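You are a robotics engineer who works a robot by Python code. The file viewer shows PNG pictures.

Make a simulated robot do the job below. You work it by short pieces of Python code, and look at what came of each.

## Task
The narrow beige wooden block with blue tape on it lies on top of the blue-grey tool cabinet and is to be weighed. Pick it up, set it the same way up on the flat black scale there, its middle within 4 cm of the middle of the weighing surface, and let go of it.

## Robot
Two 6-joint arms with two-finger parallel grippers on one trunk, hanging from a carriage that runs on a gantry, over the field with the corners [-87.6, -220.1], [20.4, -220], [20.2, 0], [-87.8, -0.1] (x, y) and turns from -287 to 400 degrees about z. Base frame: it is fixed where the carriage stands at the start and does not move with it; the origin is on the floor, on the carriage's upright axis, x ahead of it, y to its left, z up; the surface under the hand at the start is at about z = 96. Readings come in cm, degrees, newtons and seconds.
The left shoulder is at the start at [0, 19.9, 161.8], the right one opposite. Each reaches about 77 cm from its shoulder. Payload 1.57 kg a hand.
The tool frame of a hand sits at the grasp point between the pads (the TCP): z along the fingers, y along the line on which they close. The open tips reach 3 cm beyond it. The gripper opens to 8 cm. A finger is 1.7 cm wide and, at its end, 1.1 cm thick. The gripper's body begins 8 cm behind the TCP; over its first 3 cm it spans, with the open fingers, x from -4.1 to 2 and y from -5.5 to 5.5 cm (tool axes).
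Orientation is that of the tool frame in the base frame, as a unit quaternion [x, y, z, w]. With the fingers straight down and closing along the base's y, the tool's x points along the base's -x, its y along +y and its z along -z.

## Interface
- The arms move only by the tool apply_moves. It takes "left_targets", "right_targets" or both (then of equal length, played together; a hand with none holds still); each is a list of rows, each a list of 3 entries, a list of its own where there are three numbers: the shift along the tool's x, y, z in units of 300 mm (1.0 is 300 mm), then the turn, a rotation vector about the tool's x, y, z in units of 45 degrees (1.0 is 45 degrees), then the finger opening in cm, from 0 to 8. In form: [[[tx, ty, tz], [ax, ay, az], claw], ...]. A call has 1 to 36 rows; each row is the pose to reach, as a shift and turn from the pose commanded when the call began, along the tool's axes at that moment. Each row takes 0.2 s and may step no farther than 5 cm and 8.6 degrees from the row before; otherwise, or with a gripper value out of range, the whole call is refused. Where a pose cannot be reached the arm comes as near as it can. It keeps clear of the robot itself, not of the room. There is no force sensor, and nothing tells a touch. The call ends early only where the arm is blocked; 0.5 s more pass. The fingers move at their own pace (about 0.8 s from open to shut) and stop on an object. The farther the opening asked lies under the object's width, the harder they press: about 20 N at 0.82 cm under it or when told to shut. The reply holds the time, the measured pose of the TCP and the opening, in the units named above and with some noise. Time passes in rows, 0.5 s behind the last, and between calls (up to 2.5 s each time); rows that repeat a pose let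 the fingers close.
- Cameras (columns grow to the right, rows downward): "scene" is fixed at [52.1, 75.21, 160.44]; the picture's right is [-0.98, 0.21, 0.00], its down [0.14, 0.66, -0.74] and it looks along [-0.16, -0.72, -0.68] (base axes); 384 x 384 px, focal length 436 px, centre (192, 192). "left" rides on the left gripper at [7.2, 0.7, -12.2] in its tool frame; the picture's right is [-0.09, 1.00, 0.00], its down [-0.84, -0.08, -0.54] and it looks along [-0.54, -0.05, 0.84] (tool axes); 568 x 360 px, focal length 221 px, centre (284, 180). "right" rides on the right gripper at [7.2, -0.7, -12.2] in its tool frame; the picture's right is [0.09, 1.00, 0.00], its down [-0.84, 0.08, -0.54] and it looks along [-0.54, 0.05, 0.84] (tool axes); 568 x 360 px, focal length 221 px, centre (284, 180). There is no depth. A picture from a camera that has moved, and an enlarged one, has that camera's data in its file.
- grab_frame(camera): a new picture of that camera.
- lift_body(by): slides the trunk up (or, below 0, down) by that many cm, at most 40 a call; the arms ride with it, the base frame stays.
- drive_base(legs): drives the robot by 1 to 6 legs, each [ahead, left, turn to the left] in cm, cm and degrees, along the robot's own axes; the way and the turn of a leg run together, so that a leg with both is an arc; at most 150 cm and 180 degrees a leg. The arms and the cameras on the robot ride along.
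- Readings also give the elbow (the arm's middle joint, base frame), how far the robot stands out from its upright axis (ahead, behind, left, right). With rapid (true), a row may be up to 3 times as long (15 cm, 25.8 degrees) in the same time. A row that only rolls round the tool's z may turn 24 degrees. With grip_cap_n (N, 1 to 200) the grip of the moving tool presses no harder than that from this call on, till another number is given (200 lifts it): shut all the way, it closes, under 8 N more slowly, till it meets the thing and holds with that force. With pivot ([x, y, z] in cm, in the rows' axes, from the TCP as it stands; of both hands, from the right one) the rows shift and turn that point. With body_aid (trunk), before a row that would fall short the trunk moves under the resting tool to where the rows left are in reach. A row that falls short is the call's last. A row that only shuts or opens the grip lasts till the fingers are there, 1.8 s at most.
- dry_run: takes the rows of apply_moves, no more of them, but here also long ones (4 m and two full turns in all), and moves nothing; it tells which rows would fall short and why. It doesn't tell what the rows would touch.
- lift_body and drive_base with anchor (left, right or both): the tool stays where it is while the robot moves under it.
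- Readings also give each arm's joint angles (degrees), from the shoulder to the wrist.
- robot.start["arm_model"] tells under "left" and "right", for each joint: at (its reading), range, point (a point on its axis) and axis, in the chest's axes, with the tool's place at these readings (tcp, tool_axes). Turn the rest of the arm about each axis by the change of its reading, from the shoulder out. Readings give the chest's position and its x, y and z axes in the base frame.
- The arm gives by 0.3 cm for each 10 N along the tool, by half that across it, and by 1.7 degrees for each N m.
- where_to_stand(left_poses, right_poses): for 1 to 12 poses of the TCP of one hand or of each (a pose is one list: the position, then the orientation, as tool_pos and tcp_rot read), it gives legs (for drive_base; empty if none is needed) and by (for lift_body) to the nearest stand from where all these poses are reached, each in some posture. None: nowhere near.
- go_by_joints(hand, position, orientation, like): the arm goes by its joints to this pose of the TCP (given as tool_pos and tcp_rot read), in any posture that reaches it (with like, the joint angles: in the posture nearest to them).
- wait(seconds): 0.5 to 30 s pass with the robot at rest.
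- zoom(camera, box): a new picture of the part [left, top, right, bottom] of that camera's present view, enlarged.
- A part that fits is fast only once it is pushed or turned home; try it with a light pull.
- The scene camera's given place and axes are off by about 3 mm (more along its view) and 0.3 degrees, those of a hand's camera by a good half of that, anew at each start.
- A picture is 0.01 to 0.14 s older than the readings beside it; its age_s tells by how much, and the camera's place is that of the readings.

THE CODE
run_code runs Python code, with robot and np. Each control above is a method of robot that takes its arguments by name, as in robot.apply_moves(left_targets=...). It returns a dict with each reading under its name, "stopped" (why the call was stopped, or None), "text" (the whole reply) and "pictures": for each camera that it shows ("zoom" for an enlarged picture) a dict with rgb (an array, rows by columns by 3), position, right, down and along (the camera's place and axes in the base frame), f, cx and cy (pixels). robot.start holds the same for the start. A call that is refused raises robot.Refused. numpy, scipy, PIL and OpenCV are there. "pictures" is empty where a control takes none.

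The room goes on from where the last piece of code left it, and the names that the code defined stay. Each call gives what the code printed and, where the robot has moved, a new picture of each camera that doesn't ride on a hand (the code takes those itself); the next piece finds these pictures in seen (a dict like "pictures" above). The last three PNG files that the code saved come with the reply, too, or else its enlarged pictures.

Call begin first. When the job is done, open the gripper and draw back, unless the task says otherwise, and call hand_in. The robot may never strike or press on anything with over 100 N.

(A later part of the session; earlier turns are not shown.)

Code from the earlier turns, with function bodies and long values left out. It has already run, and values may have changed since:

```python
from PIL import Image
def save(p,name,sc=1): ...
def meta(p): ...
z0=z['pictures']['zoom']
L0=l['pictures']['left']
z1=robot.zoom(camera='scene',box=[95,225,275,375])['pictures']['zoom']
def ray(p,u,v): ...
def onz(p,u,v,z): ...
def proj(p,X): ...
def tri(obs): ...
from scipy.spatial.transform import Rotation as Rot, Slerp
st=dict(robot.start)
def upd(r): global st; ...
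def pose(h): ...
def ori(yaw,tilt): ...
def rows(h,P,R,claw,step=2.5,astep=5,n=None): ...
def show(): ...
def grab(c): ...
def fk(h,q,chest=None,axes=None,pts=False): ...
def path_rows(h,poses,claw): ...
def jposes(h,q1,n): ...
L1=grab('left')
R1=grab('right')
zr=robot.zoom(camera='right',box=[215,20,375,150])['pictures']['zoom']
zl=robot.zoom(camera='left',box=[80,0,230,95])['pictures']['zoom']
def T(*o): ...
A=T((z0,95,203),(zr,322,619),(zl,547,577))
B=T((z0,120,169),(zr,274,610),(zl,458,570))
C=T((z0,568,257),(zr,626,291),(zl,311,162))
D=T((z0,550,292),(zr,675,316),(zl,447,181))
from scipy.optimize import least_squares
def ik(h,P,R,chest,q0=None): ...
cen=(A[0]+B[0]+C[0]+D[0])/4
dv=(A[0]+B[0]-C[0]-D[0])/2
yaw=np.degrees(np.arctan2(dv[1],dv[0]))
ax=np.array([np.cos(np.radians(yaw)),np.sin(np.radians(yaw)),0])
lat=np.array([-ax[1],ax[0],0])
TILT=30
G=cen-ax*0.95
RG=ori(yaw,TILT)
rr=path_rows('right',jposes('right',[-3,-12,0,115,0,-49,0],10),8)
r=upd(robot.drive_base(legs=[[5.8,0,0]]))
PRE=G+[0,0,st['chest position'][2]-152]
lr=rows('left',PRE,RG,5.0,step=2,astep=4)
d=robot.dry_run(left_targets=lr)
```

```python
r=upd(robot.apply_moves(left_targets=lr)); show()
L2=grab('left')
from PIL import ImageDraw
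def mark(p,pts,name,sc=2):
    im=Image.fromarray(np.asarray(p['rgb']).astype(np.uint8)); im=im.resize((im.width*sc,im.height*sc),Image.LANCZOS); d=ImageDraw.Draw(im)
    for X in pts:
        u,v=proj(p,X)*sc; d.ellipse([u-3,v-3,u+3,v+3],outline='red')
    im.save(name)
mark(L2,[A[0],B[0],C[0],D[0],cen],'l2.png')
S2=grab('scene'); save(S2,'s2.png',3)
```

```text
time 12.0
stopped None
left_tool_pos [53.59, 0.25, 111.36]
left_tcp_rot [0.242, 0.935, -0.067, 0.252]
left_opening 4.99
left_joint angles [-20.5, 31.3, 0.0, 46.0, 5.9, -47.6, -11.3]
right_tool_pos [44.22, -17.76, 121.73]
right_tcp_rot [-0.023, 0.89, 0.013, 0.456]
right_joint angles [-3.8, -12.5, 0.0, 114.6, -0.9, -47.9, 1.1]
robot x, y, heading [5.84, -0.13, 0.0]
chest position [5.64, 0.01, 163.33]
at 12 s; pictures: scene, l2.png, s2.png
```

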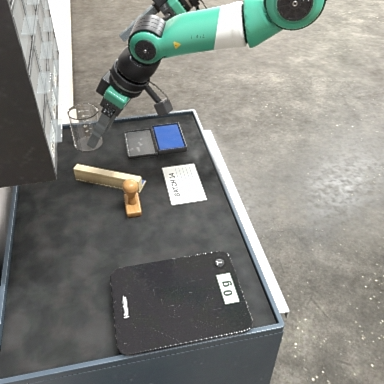

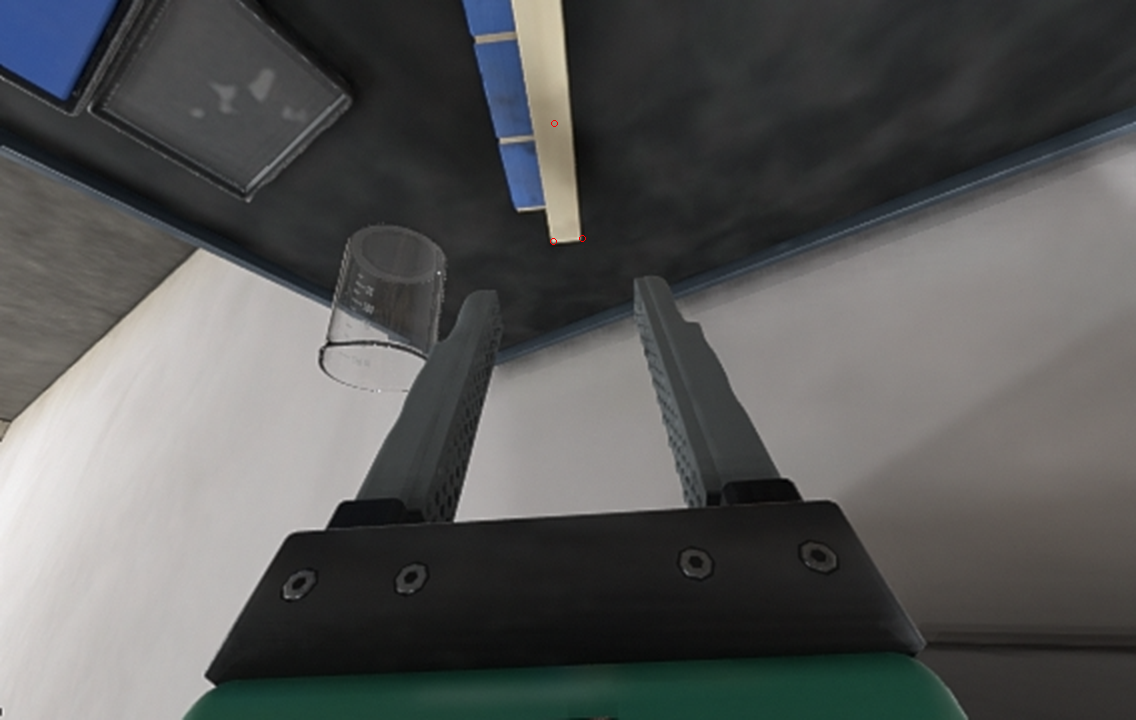

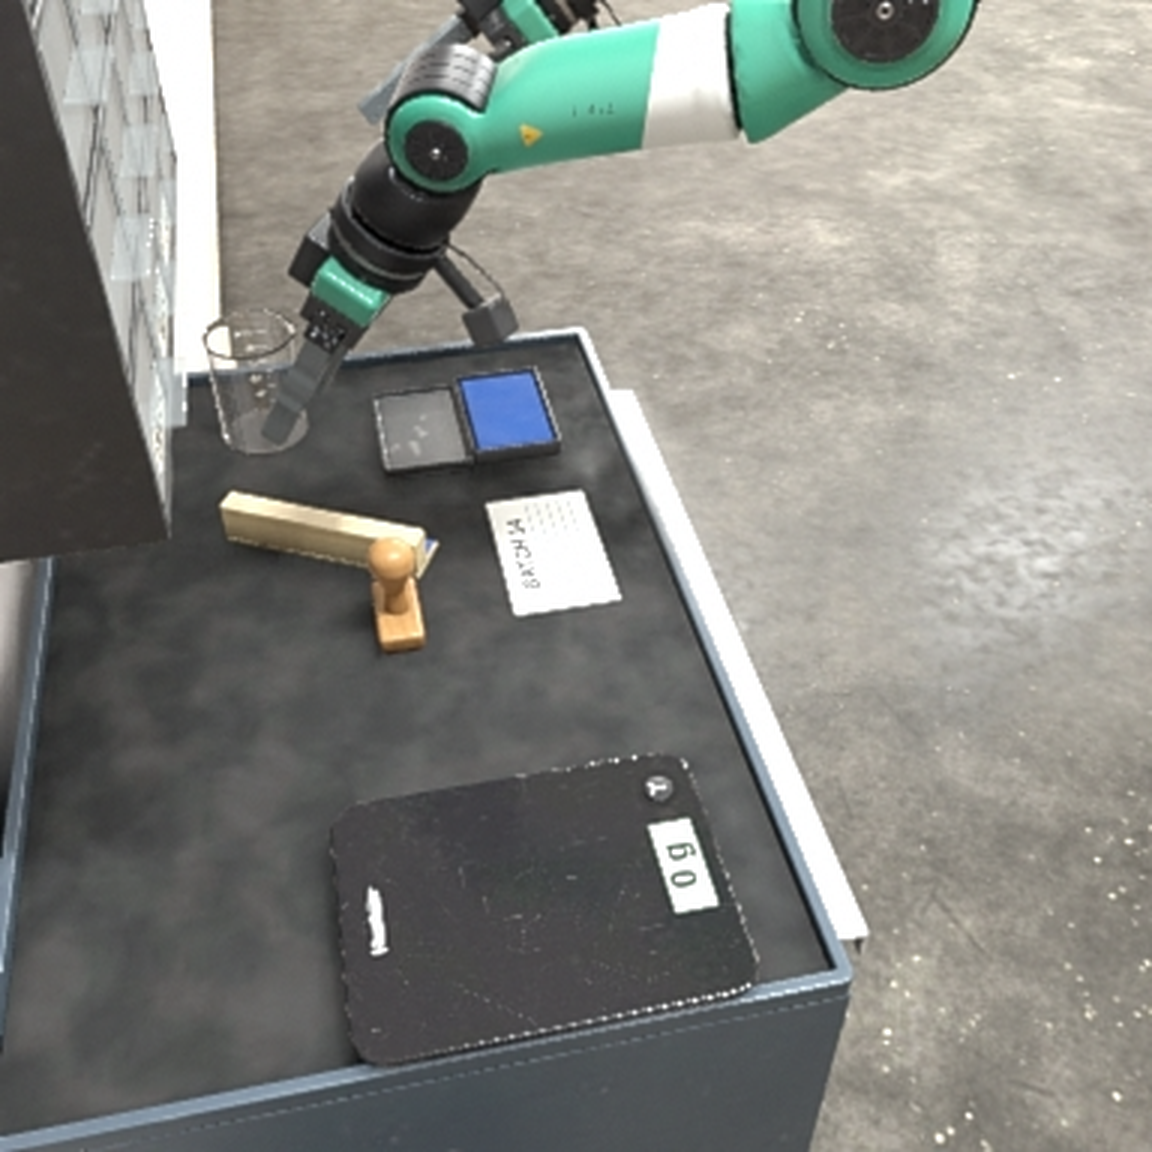

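```python
upd(robot.apply_moves(left_targets=[[[0,0,0],[0,0,0],4.2]]))
r=upd(robot.lift_body(by=-8)); show()
L3=grab('left'); mark(L3,[A[0],B[0],C[0],D[0],cen],'l3.png')
z3=robot.zoom(camera='scene',box=[55,95,185,225])['pictures']['zoom']; save(z3,'z3.png',2)
R3=grab('right'); save(R3,'r3.png',2)
```

```text
time 14.1
stopped None
left_tool_pos [53.74, 0.25, 103.5]
left_tcp_rot [0.242, 0.935, -0.067, 0.251]
left_opening 4.22
left_joint angles [-20.5, 31.3, 0.0, 45.7, 6.0, -47.4, -11.3]
right_tool_pos [44.25, -17.76, 113.79]
right_tcp_rot [-0.023, 0.89, 0.013, 0.456]
right_joint angles [-3.8, -12.5, 0.0, 114.4, -0.8, -47.6, 1.1]
robot x, y, heading [5.84, -0.13, 0.0]
chest position [5.74, -0.09, 155.54]
at 14 s; pictures: scene, l3.png, z3.png, r3.png
```

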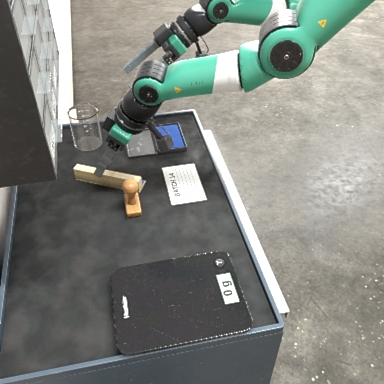

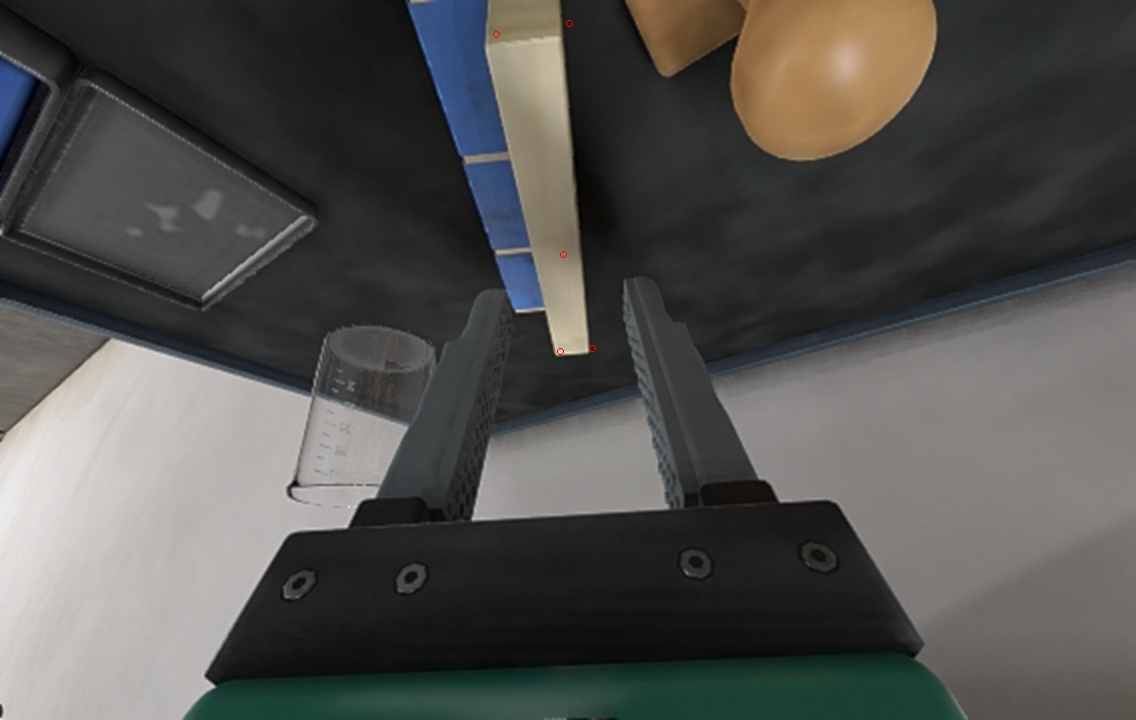

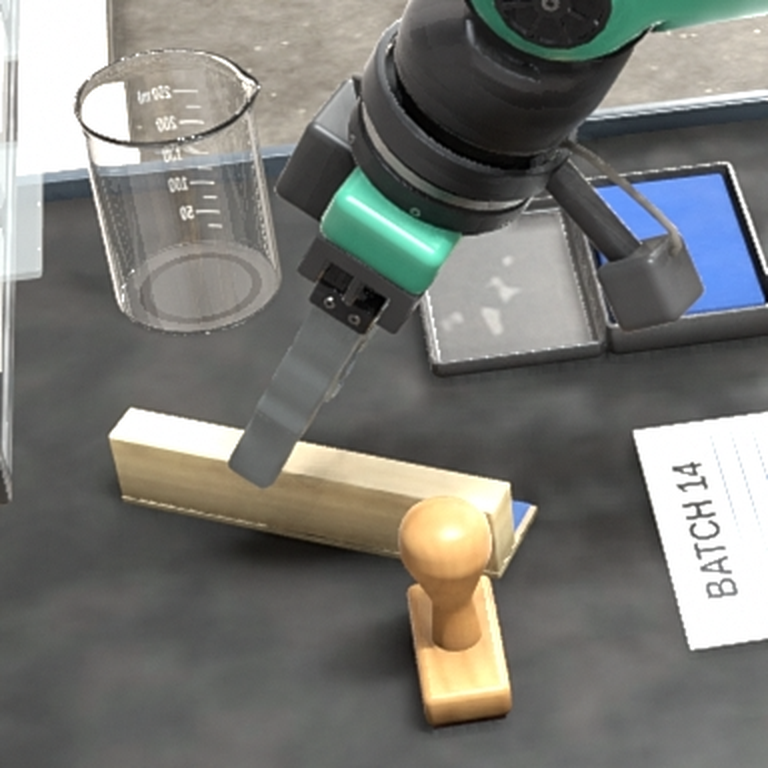

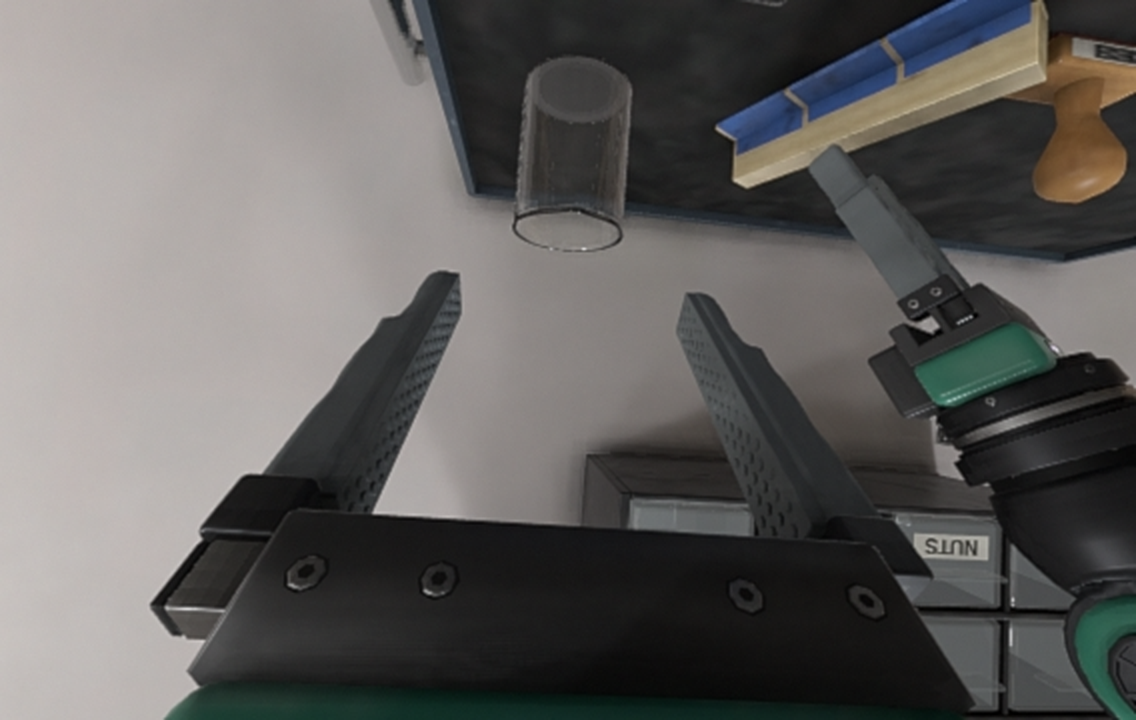

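```python
pts=dict(A=[(L3,590,352),(L2,581,240),(R3,747,189),(z3,109,437)],B=[(L3,556,356),(L2,551,243),(R3,733,179),(z3,129,408)],C=[(L3,487,44),(R3,1038,64),(z3,510,482)],D=[(L3,564,34),(R3,1046,80),(z3,496,513)])
Q={}
for k,o in pts.items():
    t=T(*o); Q[k]=t[0]; print(k,t,onz(o[0][0],o[0][1]/2,o[0][2]/2,99.1))
cen2=sum(Q.values())/4; dv=(Q['A']+Q['B']-Q['C']-Q['D'])/2; print(cen2,np.degrees(np.arctan2(dv[1],dv[0])))
P,R=pose('left'); print('TCP rel: along',(P-cen2)@ax,'lat',(P-cen2)@lat,R.as_matrix())
# fingertip positions from the hand camera
for u,v in[(506,291),(624,279)]:
    o,d=ray(L3,u/2,v/2); zt=R.apply([0,0,1]); X=o+d*((P+3*zt-o)@zt)/(d@zt); print(R.inv().apply(X-P))
```

```text
A (array([61.71, -3.32, 99.21]), [array([ 1.6, -1.1]), array([ 0.7, -0.5]), array([-0.4, -0.8]), array([-0.2, -4.3])]) [62.   -3.68 99.1 ]
B (array([60.87, -4.96, 99.16]), [array([ 1.6, -1.9]), array([ 0.9, -0.7]), array([-1.1,  0.1]), array([ 0.8, -4.2])]) [61.22 -5.41 99.1 ]
C (array([47.31,  2.63, 99.19]), [array([ 4.2, -4.8]), array([-3. ,  0.3]), array([ 1.3, -2.9])]) [47.38  2.31 99.1 ]
D (array([48.11,  4.17, 99.12]), [array([ 3.4, -6. ]), array([-2.4,  0. ]), array([ 0.1, -2.7])]) [48.23  3.9  99.1 ]
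[54.5  -0.37 99.17] -29.037652651022142
TCP rel: along -0.9639747273139337 lat 0.1720359636324224 [[-0.76  0.49  0.44]
 [ 0.42  0.87 -0.25]
 [-0.5  -0.   -0.87]]
[ 0.61 -2.35  3.  ]
[0.68 2.02 3.  ]
at 14 s; pictures: none, as the robot has not moved
```

```python
upd(robot.apply_moves(left_targets=[[[0,-0.17/30,0],[0,0,0],4.2]]*2))
r=upd(robot.lift_body(by=-(st['left_tool_pos'][2]-100.0))); show()
L4=grab('left'); save(L4,'l4.png',2)
z4=robot.zoom(camera='scene',box=[60,130,170,240])['pictures']['zoom']; save(z4,'z4.png',2)
zr4=robot.zoom(camera='right',box=[340,10,568,154])['pictures']['zoom']; save(zr4,'zr4.png',2)
```

```text
time 15.8
stopped None
left_tool_pos [53.76, 0.01, 99.96]
left_tcp_rot [0.242, 0.935, -0.067, 0.251]
left_opening 4.22
left_joint angles [-20.8, 31.4, 0.0, 45.8, 5.8, -47.4, -11.0]
right_tool_pos [44.39, -17.73, 110.23]
right_tcp_rot [-0.023, 0.89, 0.013, 0.456]
right_joint angles [-3.8, -12.5, 0.0, 114.4, -0.9, -47.7, 1.1]
robot x, y, heading [5.84, -0.13, 0.0]
chest position [5.69, 0.12, 152.06]
at 16 s; pictures: scene, l4.png, z4.png, zr4.png
```

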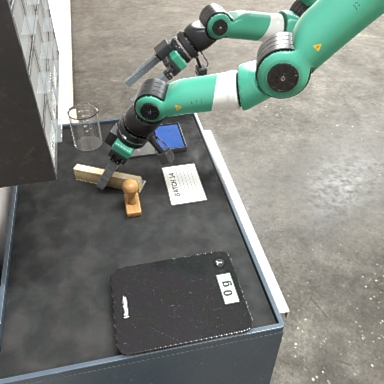

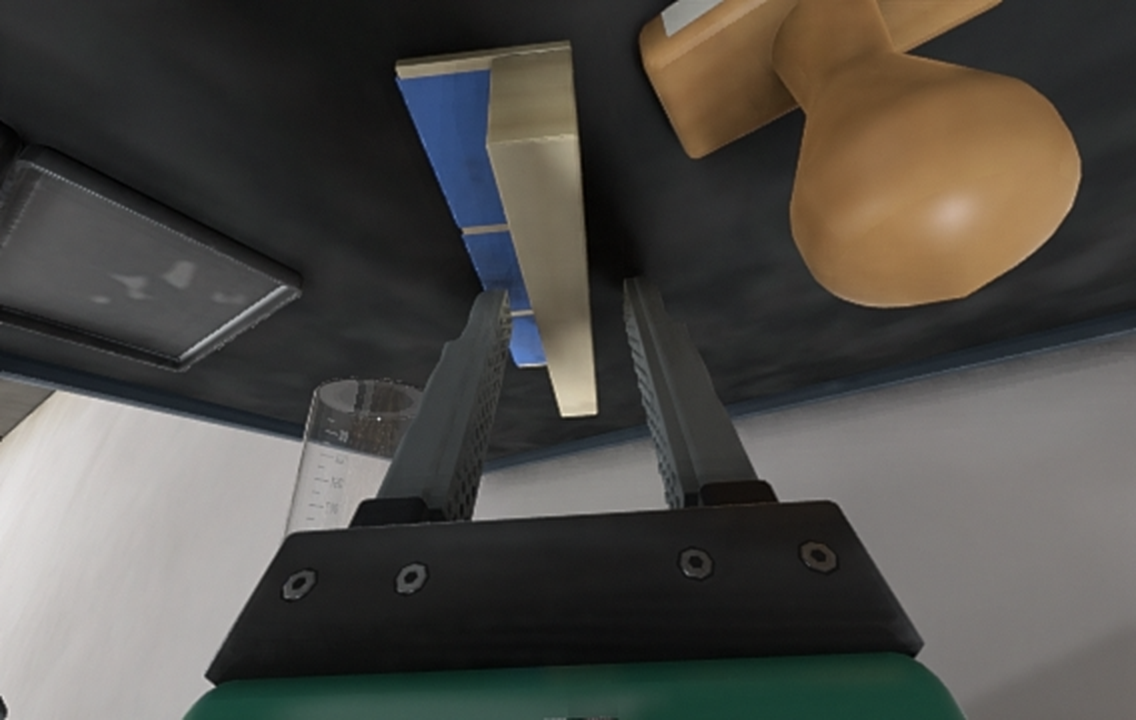

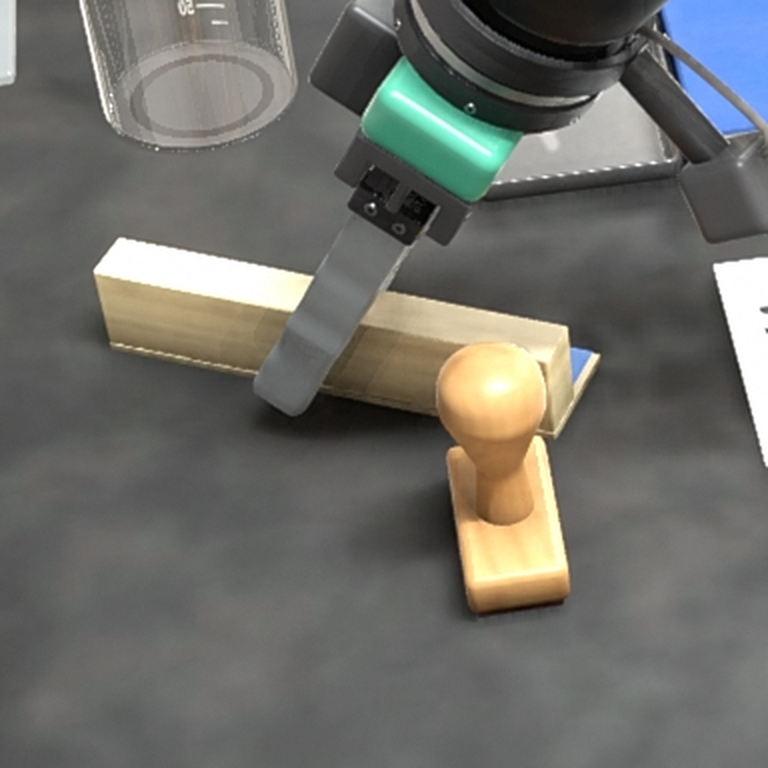

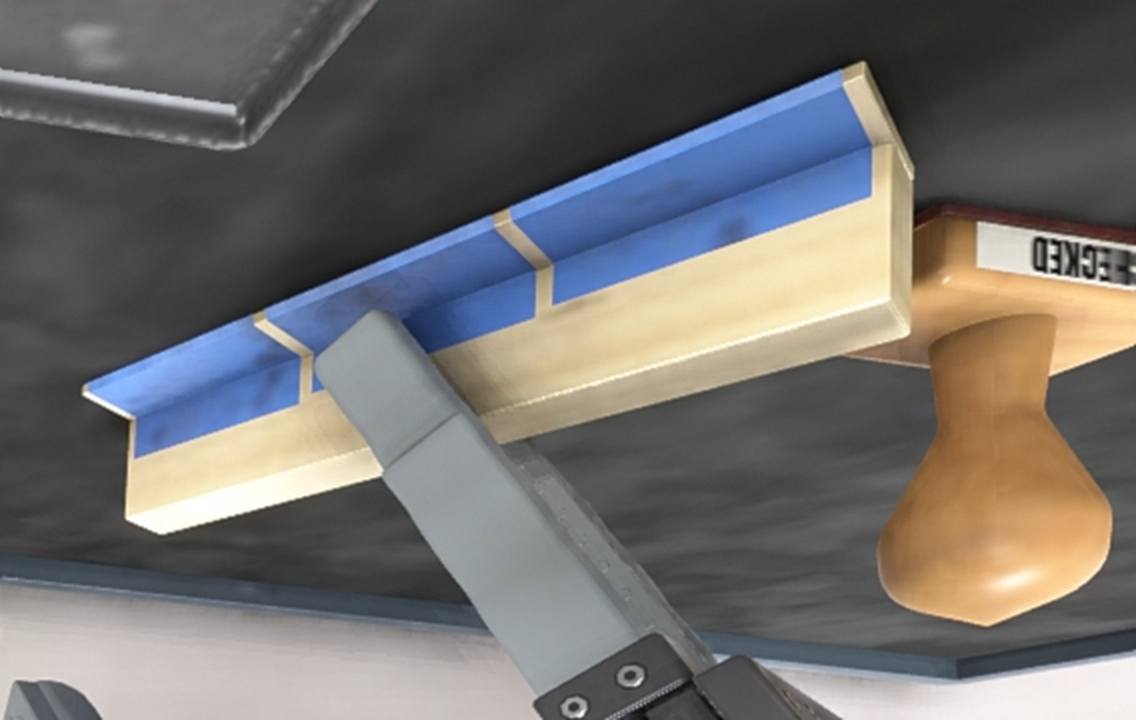

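```python
r=upd(robot.apply_moves(left_targets=[[[0,0,0],[0,0,0],c] for c in (3.4,2.6,2.1,0,0,0,0)],grip_cap_n=15)); show()
PG,RGm=pose('left')
L5=grab('left'); save(L5,'l5.png',2)
zr5=robot.zoom(camera='right',box=[340,10,568,154])['pictures']['zoom']; save(zr5,'zr5.png',2)
```

```text
time 17.8
stopped None
left_tool_pos [53.76, 0.0, 99.98]
left_tcp_rot [0.242, 0.935, -0.067, 0.252]
left_opening 1.73
left_joint angles [-20.8, 31.4, 0.0, 45.8, 5.7, -47.4, -10.9]
right_tool_pos [44.38, -17.73, 110.2]
right_tcp_rot [-0.023, 0.89, 0.013, 0.456]
right_joint angles [-3.8, -12.5, 0.0, 114.4, -0.8, -47.7, 1.1]
robot x, y, heading [5.84, -0.13, 0.0]
chest position [5.69, 0.12, 152.06]
at 18 s; pictures: scene, l5.png, zr5.png
```

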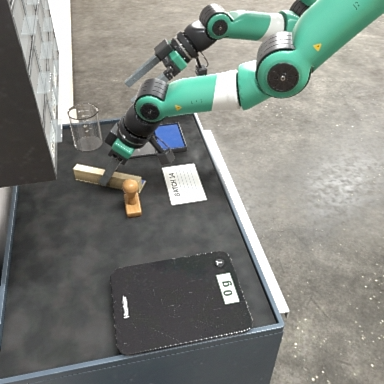

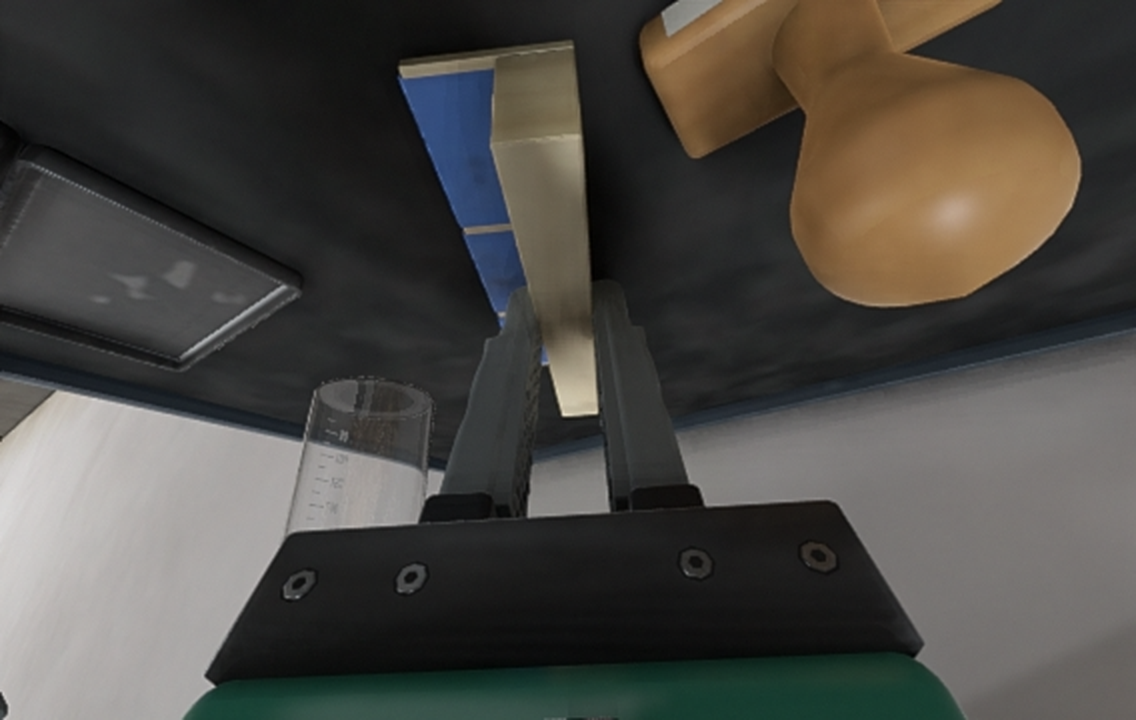

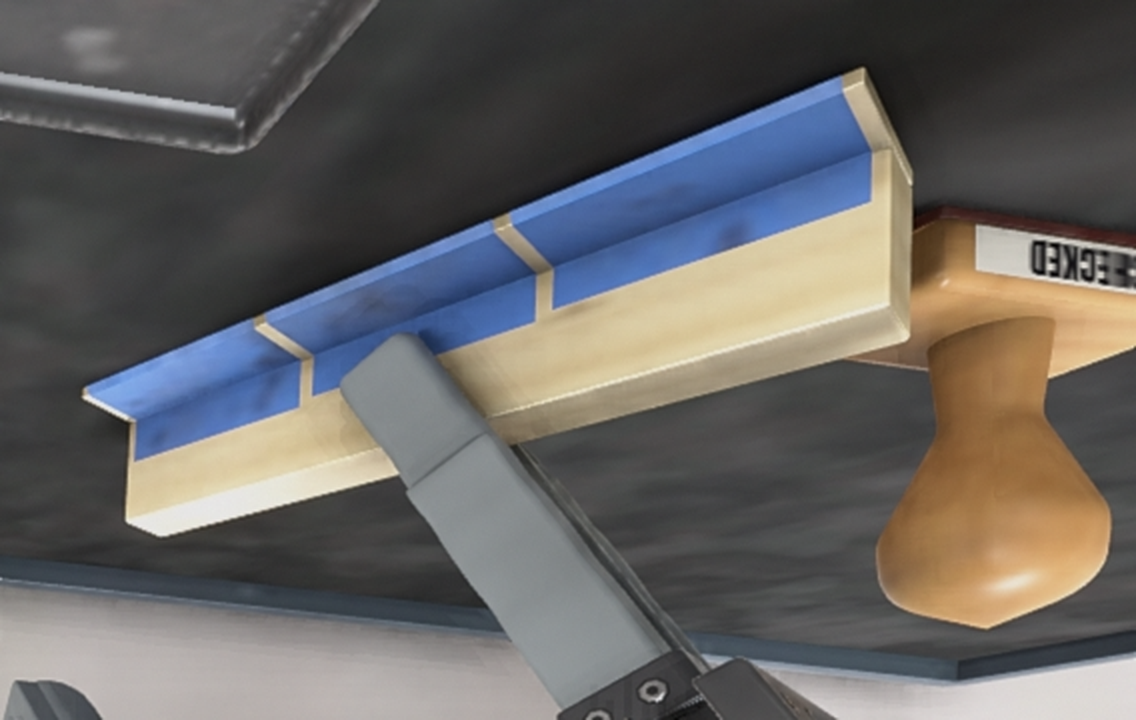

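```python
r=upd(robot.lift_body(by=2)); print(r['stopped'],st['left_opening'])
r=upd(robot.lift_body(by=9.3)); show()
L6=grab('left'); save(L6,'l6.png',2)
S6=grab('scene'); save(S6,'s6.png',3)
```

```text
None 1.73
time 20.6
stopped None
left_tool_pos [53.7, -0.08, 111.22]
left_tcp_rot [0.242, 0.935, -0.067, 0.251]
left_opening 1.73
left_joint angles [-20.8, 31.3, 0.0, 46.0, 5.7, -47.6, -10.9]
right_tool_pos [44.4, -17.6, 121.51]
right_tcp_rot [-0.023, 0.89, 0.013, 0.455]
right_joint angles [-3.8, -12.5, 0.0, 114.5, -0.9, -47.8, 1.1]
robot x, y, heading [5.84, -0.13, 0.0]
chest position [5.72, -0.01, 163.22]
at 21 s; pictures: scene, l6.png, s6.png
```

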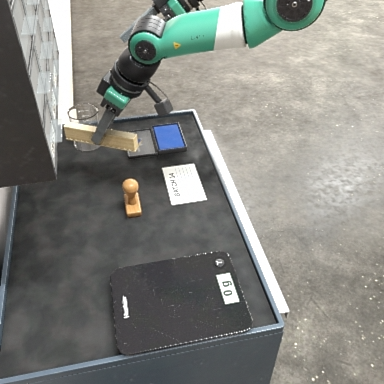

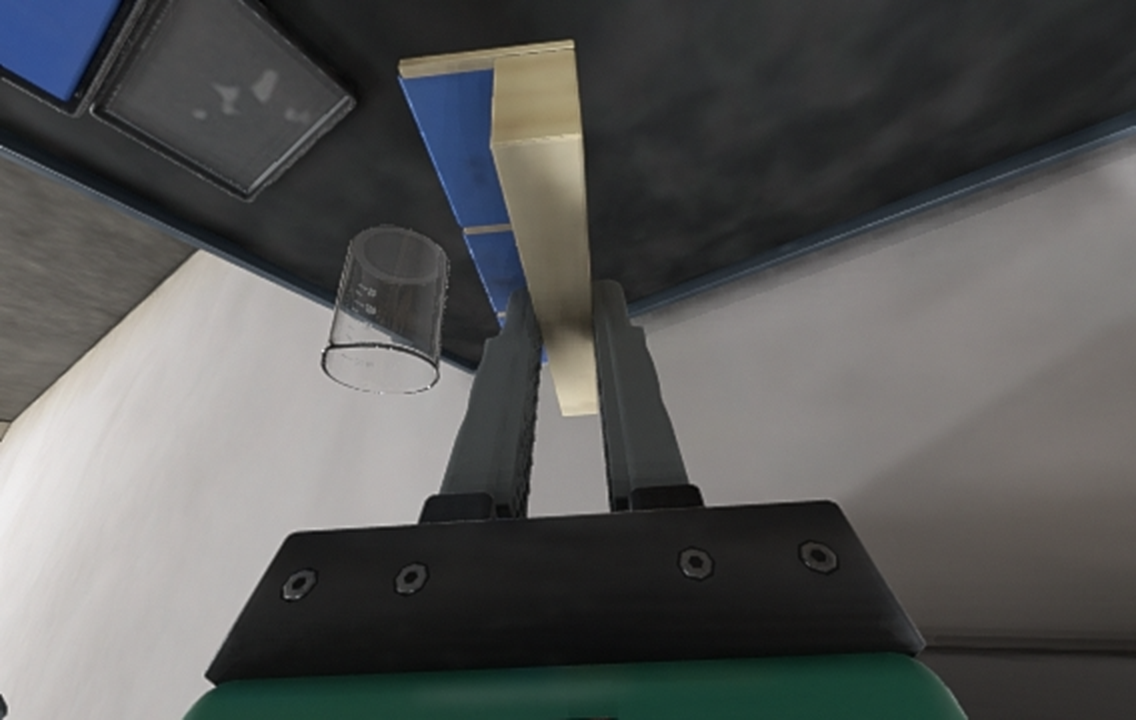

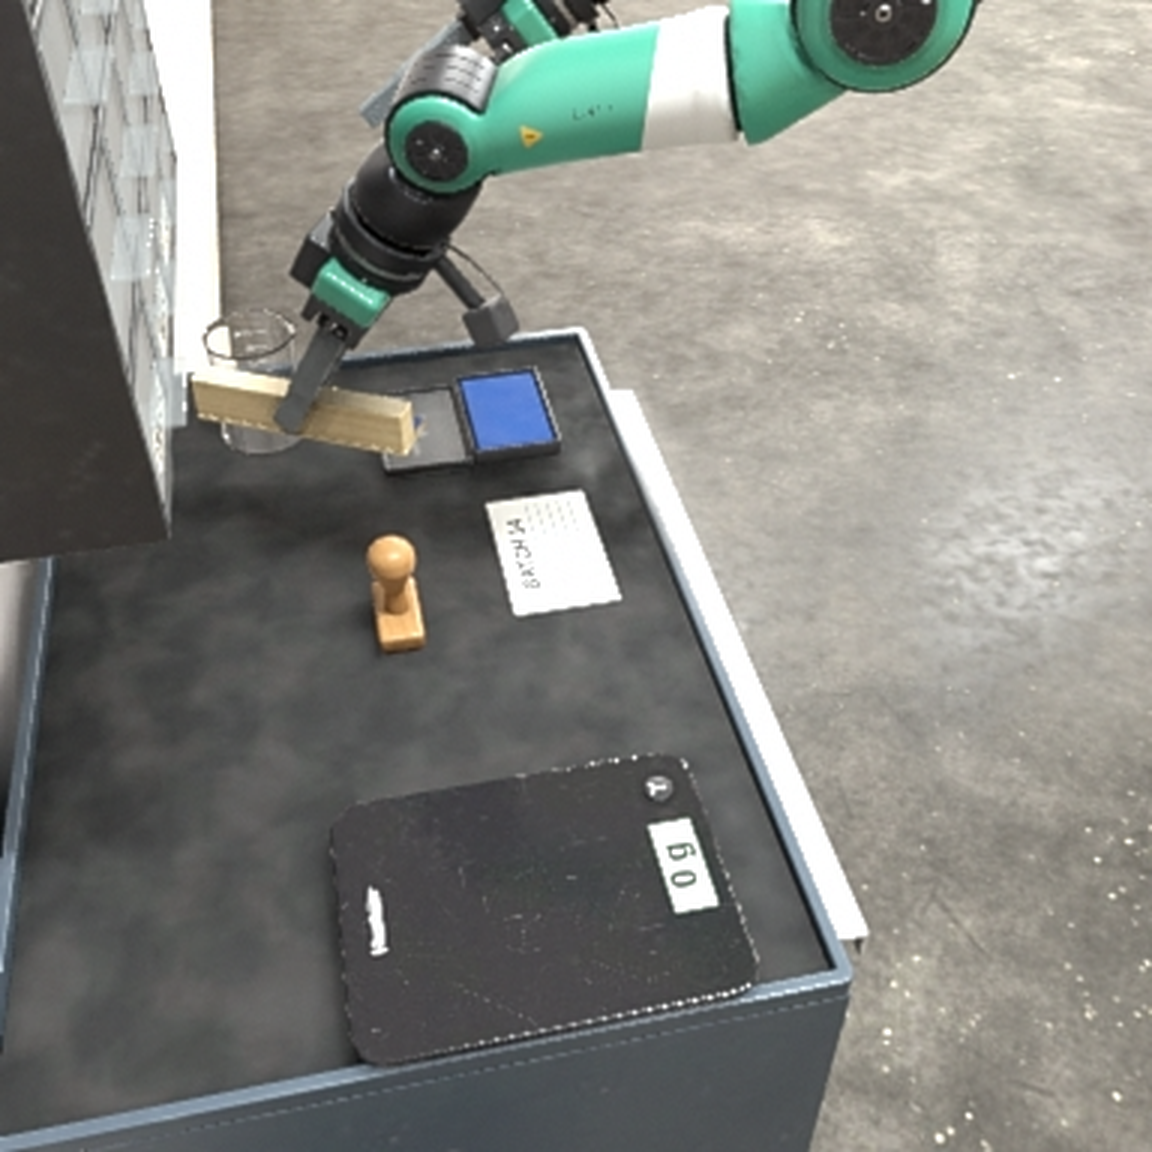

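```python
r=upd(robot.drive_base(legs=[[-9.3,0,0]])); show()
P0,Rr0=pose('left'); sh=np.array(st['chest position'])+[0,19.96,0]
TG=np.array([45.4,34.7,P0[2]]); RT=Rot.from_euler('z',-yaw,degrees=True)*Rr0
a0=np.arctan2(*(P0-sh)[1::-1]); a1=np.arctan2(*(TG-sh)[1::-1]); r0=np.hypot(*(P0-sh)[:2]); r1=np.hypot(*(TG-sh)[:2])
ps=[];N=26
for i in range(N):
    s=(i+1)/N; s=s*s*(3-2*s); a=a0+(a1-a0)*s; rr_=r0+(r1-r0)*s
    ps.append((np.array([sh[0]+rr_*np.cos(a),sh[1]+rr_*np.sin(a),P0[2]]),Rot.from_euler('z',-yaw*s,degrees=True)*Rr0))
print(max(p[0][0] for p in ps),[ik('left',p,R,st['chest position'])[0][5].round(1) for p,R in ps])
lr=path_rows('left',ps,0); d=robot.dry_run(left_targets=lr); print(d['text'])
if 'every row is in reach' in d['text']:
    r=upd(robot.apply_moves(left_targets=lr)); show()
L7=grab('left'); save(L7,'l7.png',2)
S7=grab('scene'); save(S7,'s7.png',3)
```

```text
time 22.0
stopped None
left_tool_pos [44.49, -0.07, 111.25]
left_tcp_rot [0.242, 0.935, -0.067, 0.251]
left_opening 1.73
left_joint angles [-20.8, 31.3, 0.0, 46.1, 5.7, -47.7, -10.9]
right_tool_pos [35.16, -17.56, 121.47]
right_tcp_rot [-0.023, 0.89, 0.013, 0.455]
right_joint angles [-3.8, -12.5, 0.0, 114.5, -0.9, -47.8, 1.1]
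robot x, y, heading [-3.44, -0.06, -0.2]
chest position [-3.4, 0.06, 163.28]
47.98647906200809 [np.float64(-47.8), np.float64(-47.8), np.float64(-47.9), np.float64(-48.0), np.float64(-48.1), np.float64(-48.2), np.float64(-48.3), np.float64(-48.5), np.float64(-48.6), np.float64(-48.8), np.float64(-49.0), np.float64(-49.2), np.float64(-49.4), np.float64(-49.6), np.float64(-49.8), np.float64(-50.0), np.float64(-50.2), np.float64(-50.3), np.float64(-50.5), np.float64(-50.7), np.float64(-50.8), np.float64(-50.9), np.float64(-51.0), np.float64(-51.1), np.float64(-51.1), np.float64(-51.1)]
every row is in reach
time 27.4
stopped None
left_tool_pos [45.4, 34.63, 111.34]
left_tcp_rot [0.002, 0.966, -0.004, 0.26]
left_opening 1.73
left_joint angles [21.6, 29.9, 0.0, 48.6, 14.2, -51.1, -27.9]
right_tool_pos [35.11, -17.56, 121.48]
right_tcp_rot [-0.023, 0.89, 0.013, 0.456]
right_joint angles [-3.8, -12.5, 0.0, 114.6, -0.9, -47.8, 1.1]
robot x, y, heading [-3.47, -0.06, -0.2]
chest position [-3.44, 0.06, 163.28]
at 27 s; pictures: scene, l7.png, s7.png
```

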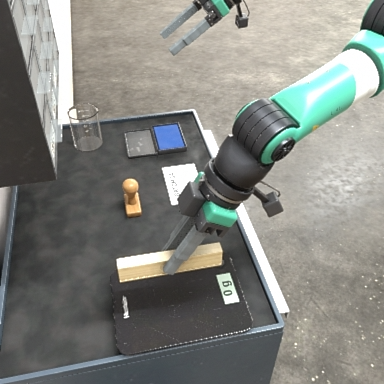

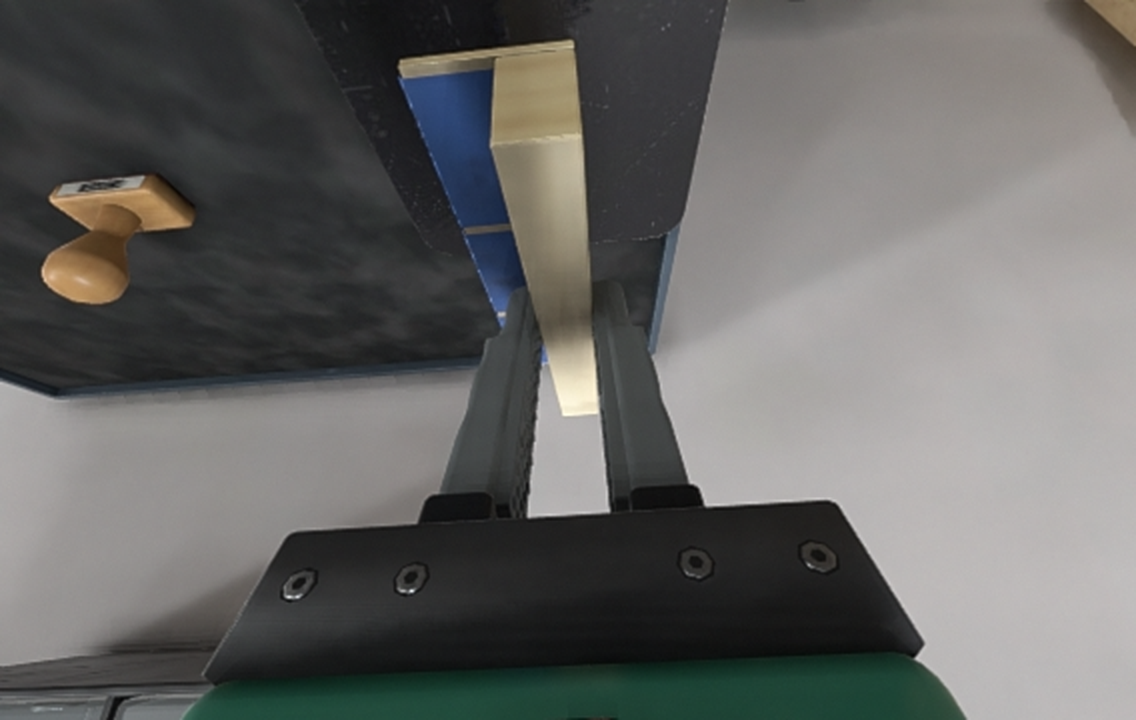

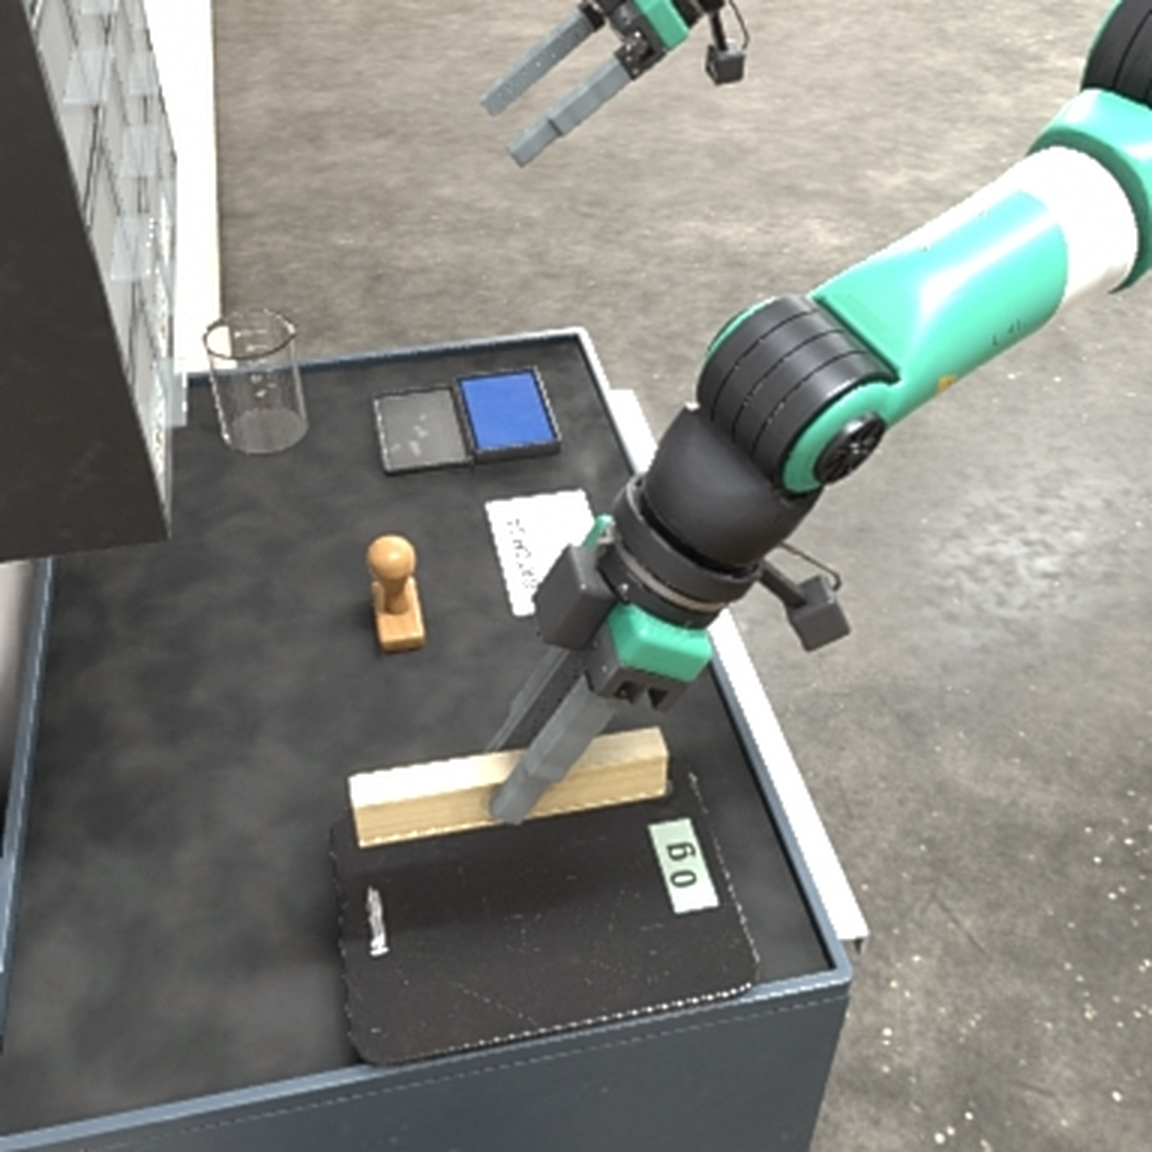

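```python
hs=[]
for a,b in [((833,316),(574,293)),((991,304),(617,416)),((950,337),(556,427)),((808,347),(517,303))]:
    t=T((L0,*a),(z1,*b)); print(t); hs.append(t[0][2])
print('T',T((L0,764,333),(z1,531,251)))
print('logo',T((L1,757,31),(z1,130,440),(R1,903,180)))
print('far corners',T((L7,677,229),(z1,112,637)),T((L7,434,247),(z1,75,287)))
H=np.mean(hs); print(H)
cs=[onz(z1,u/2,v/2,H) for u,v in[(62,277),(563,195),(685,537),(102,655)]]; print(cs,np.mean(cs,0))
r=upd(robot.lift_body(by=-(st['left_tool_pos'][2]-103.5))); show()
L8=grab('left'); save(L8,'l8.png',2)
z8=robot.zoom(camera='scene',box=[95,225,275,375])['pictures']['zoom']; save(z8,'z8.png',2)
```

```text
(array([35.54, 30.43, 97.67]), [array([ 1.2, -1. ]), array([-1. , -0.9])])
(array([35.57, 36.54, 97.71]), [array([ 1.7, -1. ]), array([-1.3, -0.8])])
(array([38.02, 36.54, 97.75]), [array([ 1.2, -0.7]), array([-1. , -0.7])])
(array([37.99, 30.4 , 97.68]), [array([ 1.2, -0.9]), array([-1.1, -1.1])])
T (array([36.65, 27.97, 97.62]), [array([ 0.2, -0.2]), array([-0.1, -0.2])])
logo (array([54.05, 33.67, 97.86]), [array([1.8, 0.1]), array([ 2.1, -0.9]), array([-2. ,  0.4])])
far corners (array([55.68, 41.45, 97.53]), [array([-0.1,  0.1]), array([0.2, 0.2])]) (array([55.77, 25.06, 96.96]), [array([ 0.7, -0.7]), array([-0.6, -1.5])])
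97.70372475183453
[array([56.18, 25.17, 97.7 ]), array([34.51, 25.39, 97.7 ]), array([34.54, 42.16, 97.7 ]), array([56.09, 42.11, 97.7 ])] [45.33 33.71 97.7 ]
time 29.0
stopped None
left_tool_pos [45.35, 34.45, 103.36]
left_tcp_rot [0.002, 0.965, -0.003, 0.261]
left_opening 1.73
left_joint angles [21.5, 29.9, 0.0, 48.6, 14.2, -51.1, -27.9]
right_tool_pos [35.14, -17.64, 113.71]
right_tcp_rot [-0.023, 0.89, 0.013, 0.456]
right_joint angles [-3.8, -12.5, 0.0, 114.7, -0.8, -47.9, 1.1]
robot x, y, heading [-3.47, -0.06, -0.2]
chest position [-3.47, -0.03, 155.38]
at 29 s; pictures: scene, l8.png, z8.png
```

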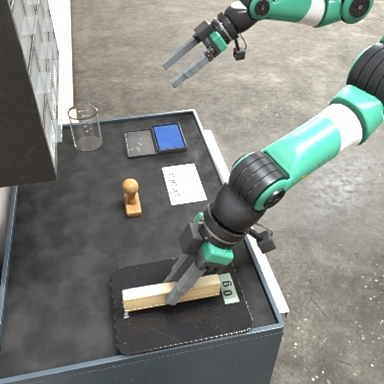

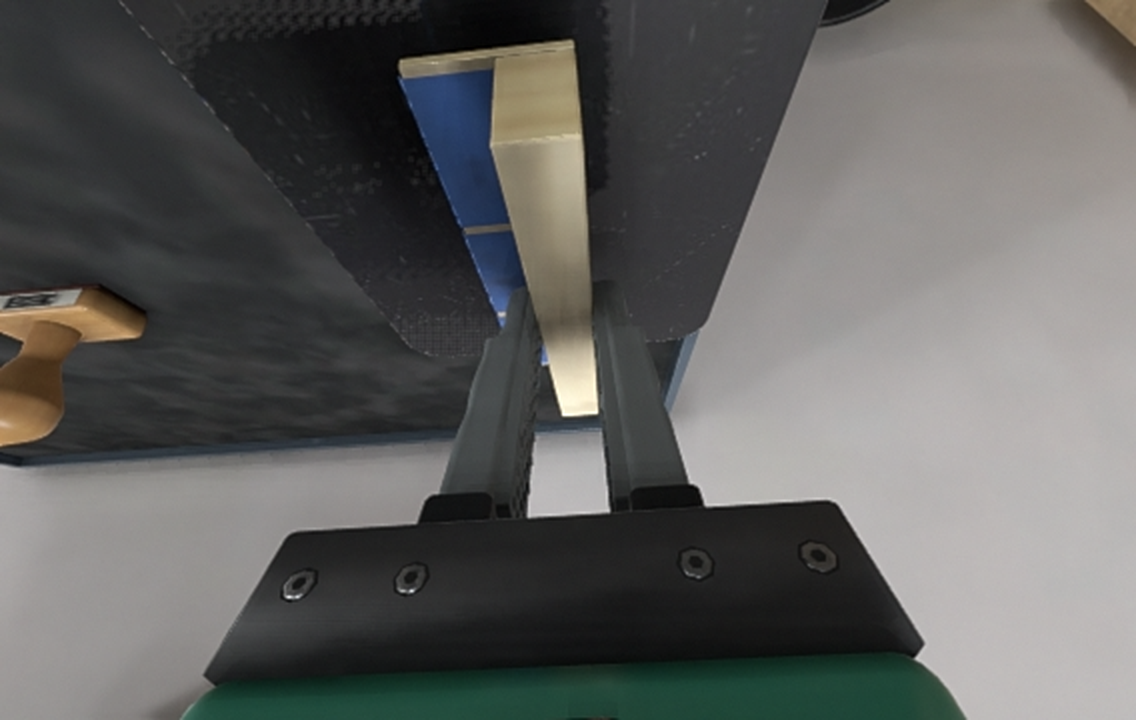

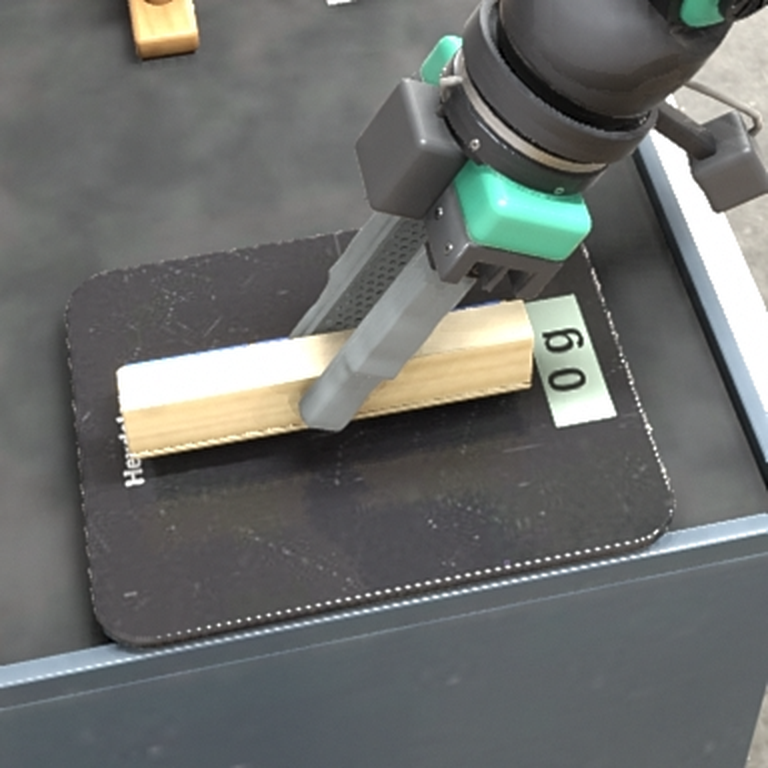

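```python
def down(dz,claw=0,n=3):
    P,R=pose('left'); v=R.inv().apply([0,0,-dz])/30
    return upd(robot.apply_moves(left_targets=[[list(map(float,v*(i+1)/n)),[0,0,0],claw] for i in range(n)]))
ims=[]
def disp():
    z=robot.zoom(camera='scene',box=[195,255,259,319])['pictures']['zoom']; ims.append(z['rgb']); return z
down(st['left_tool_pos'][2]-102.1,n=5); print(st['left_tool_pos'],st['left_tcp_rot']); disp()
down(0.2); print(st['left_tool_pos'],st['left_tcp_rot']); disp()
down(0.15); print(st['left_tool_pos'],st['left_tcp_rot']); disp()
Image.fromarray(np.hstack(ims).astype(np.uint8)).save('d.png')
L9=grab('left'); save(L9,'l9.png',2)
```

```text
[45.34, 34.68, 102.15] [0.001, 0.966, -0.004, 0.26]
[45.39, 34.59, 101.94] [0.002, 0.966, -0.003, 0.26]
[45.39, 34.65, 101.77] [0.002, 0.966, -0.003, 0.26]
at 32 s; pictures: scene, d.png, l9.png
```

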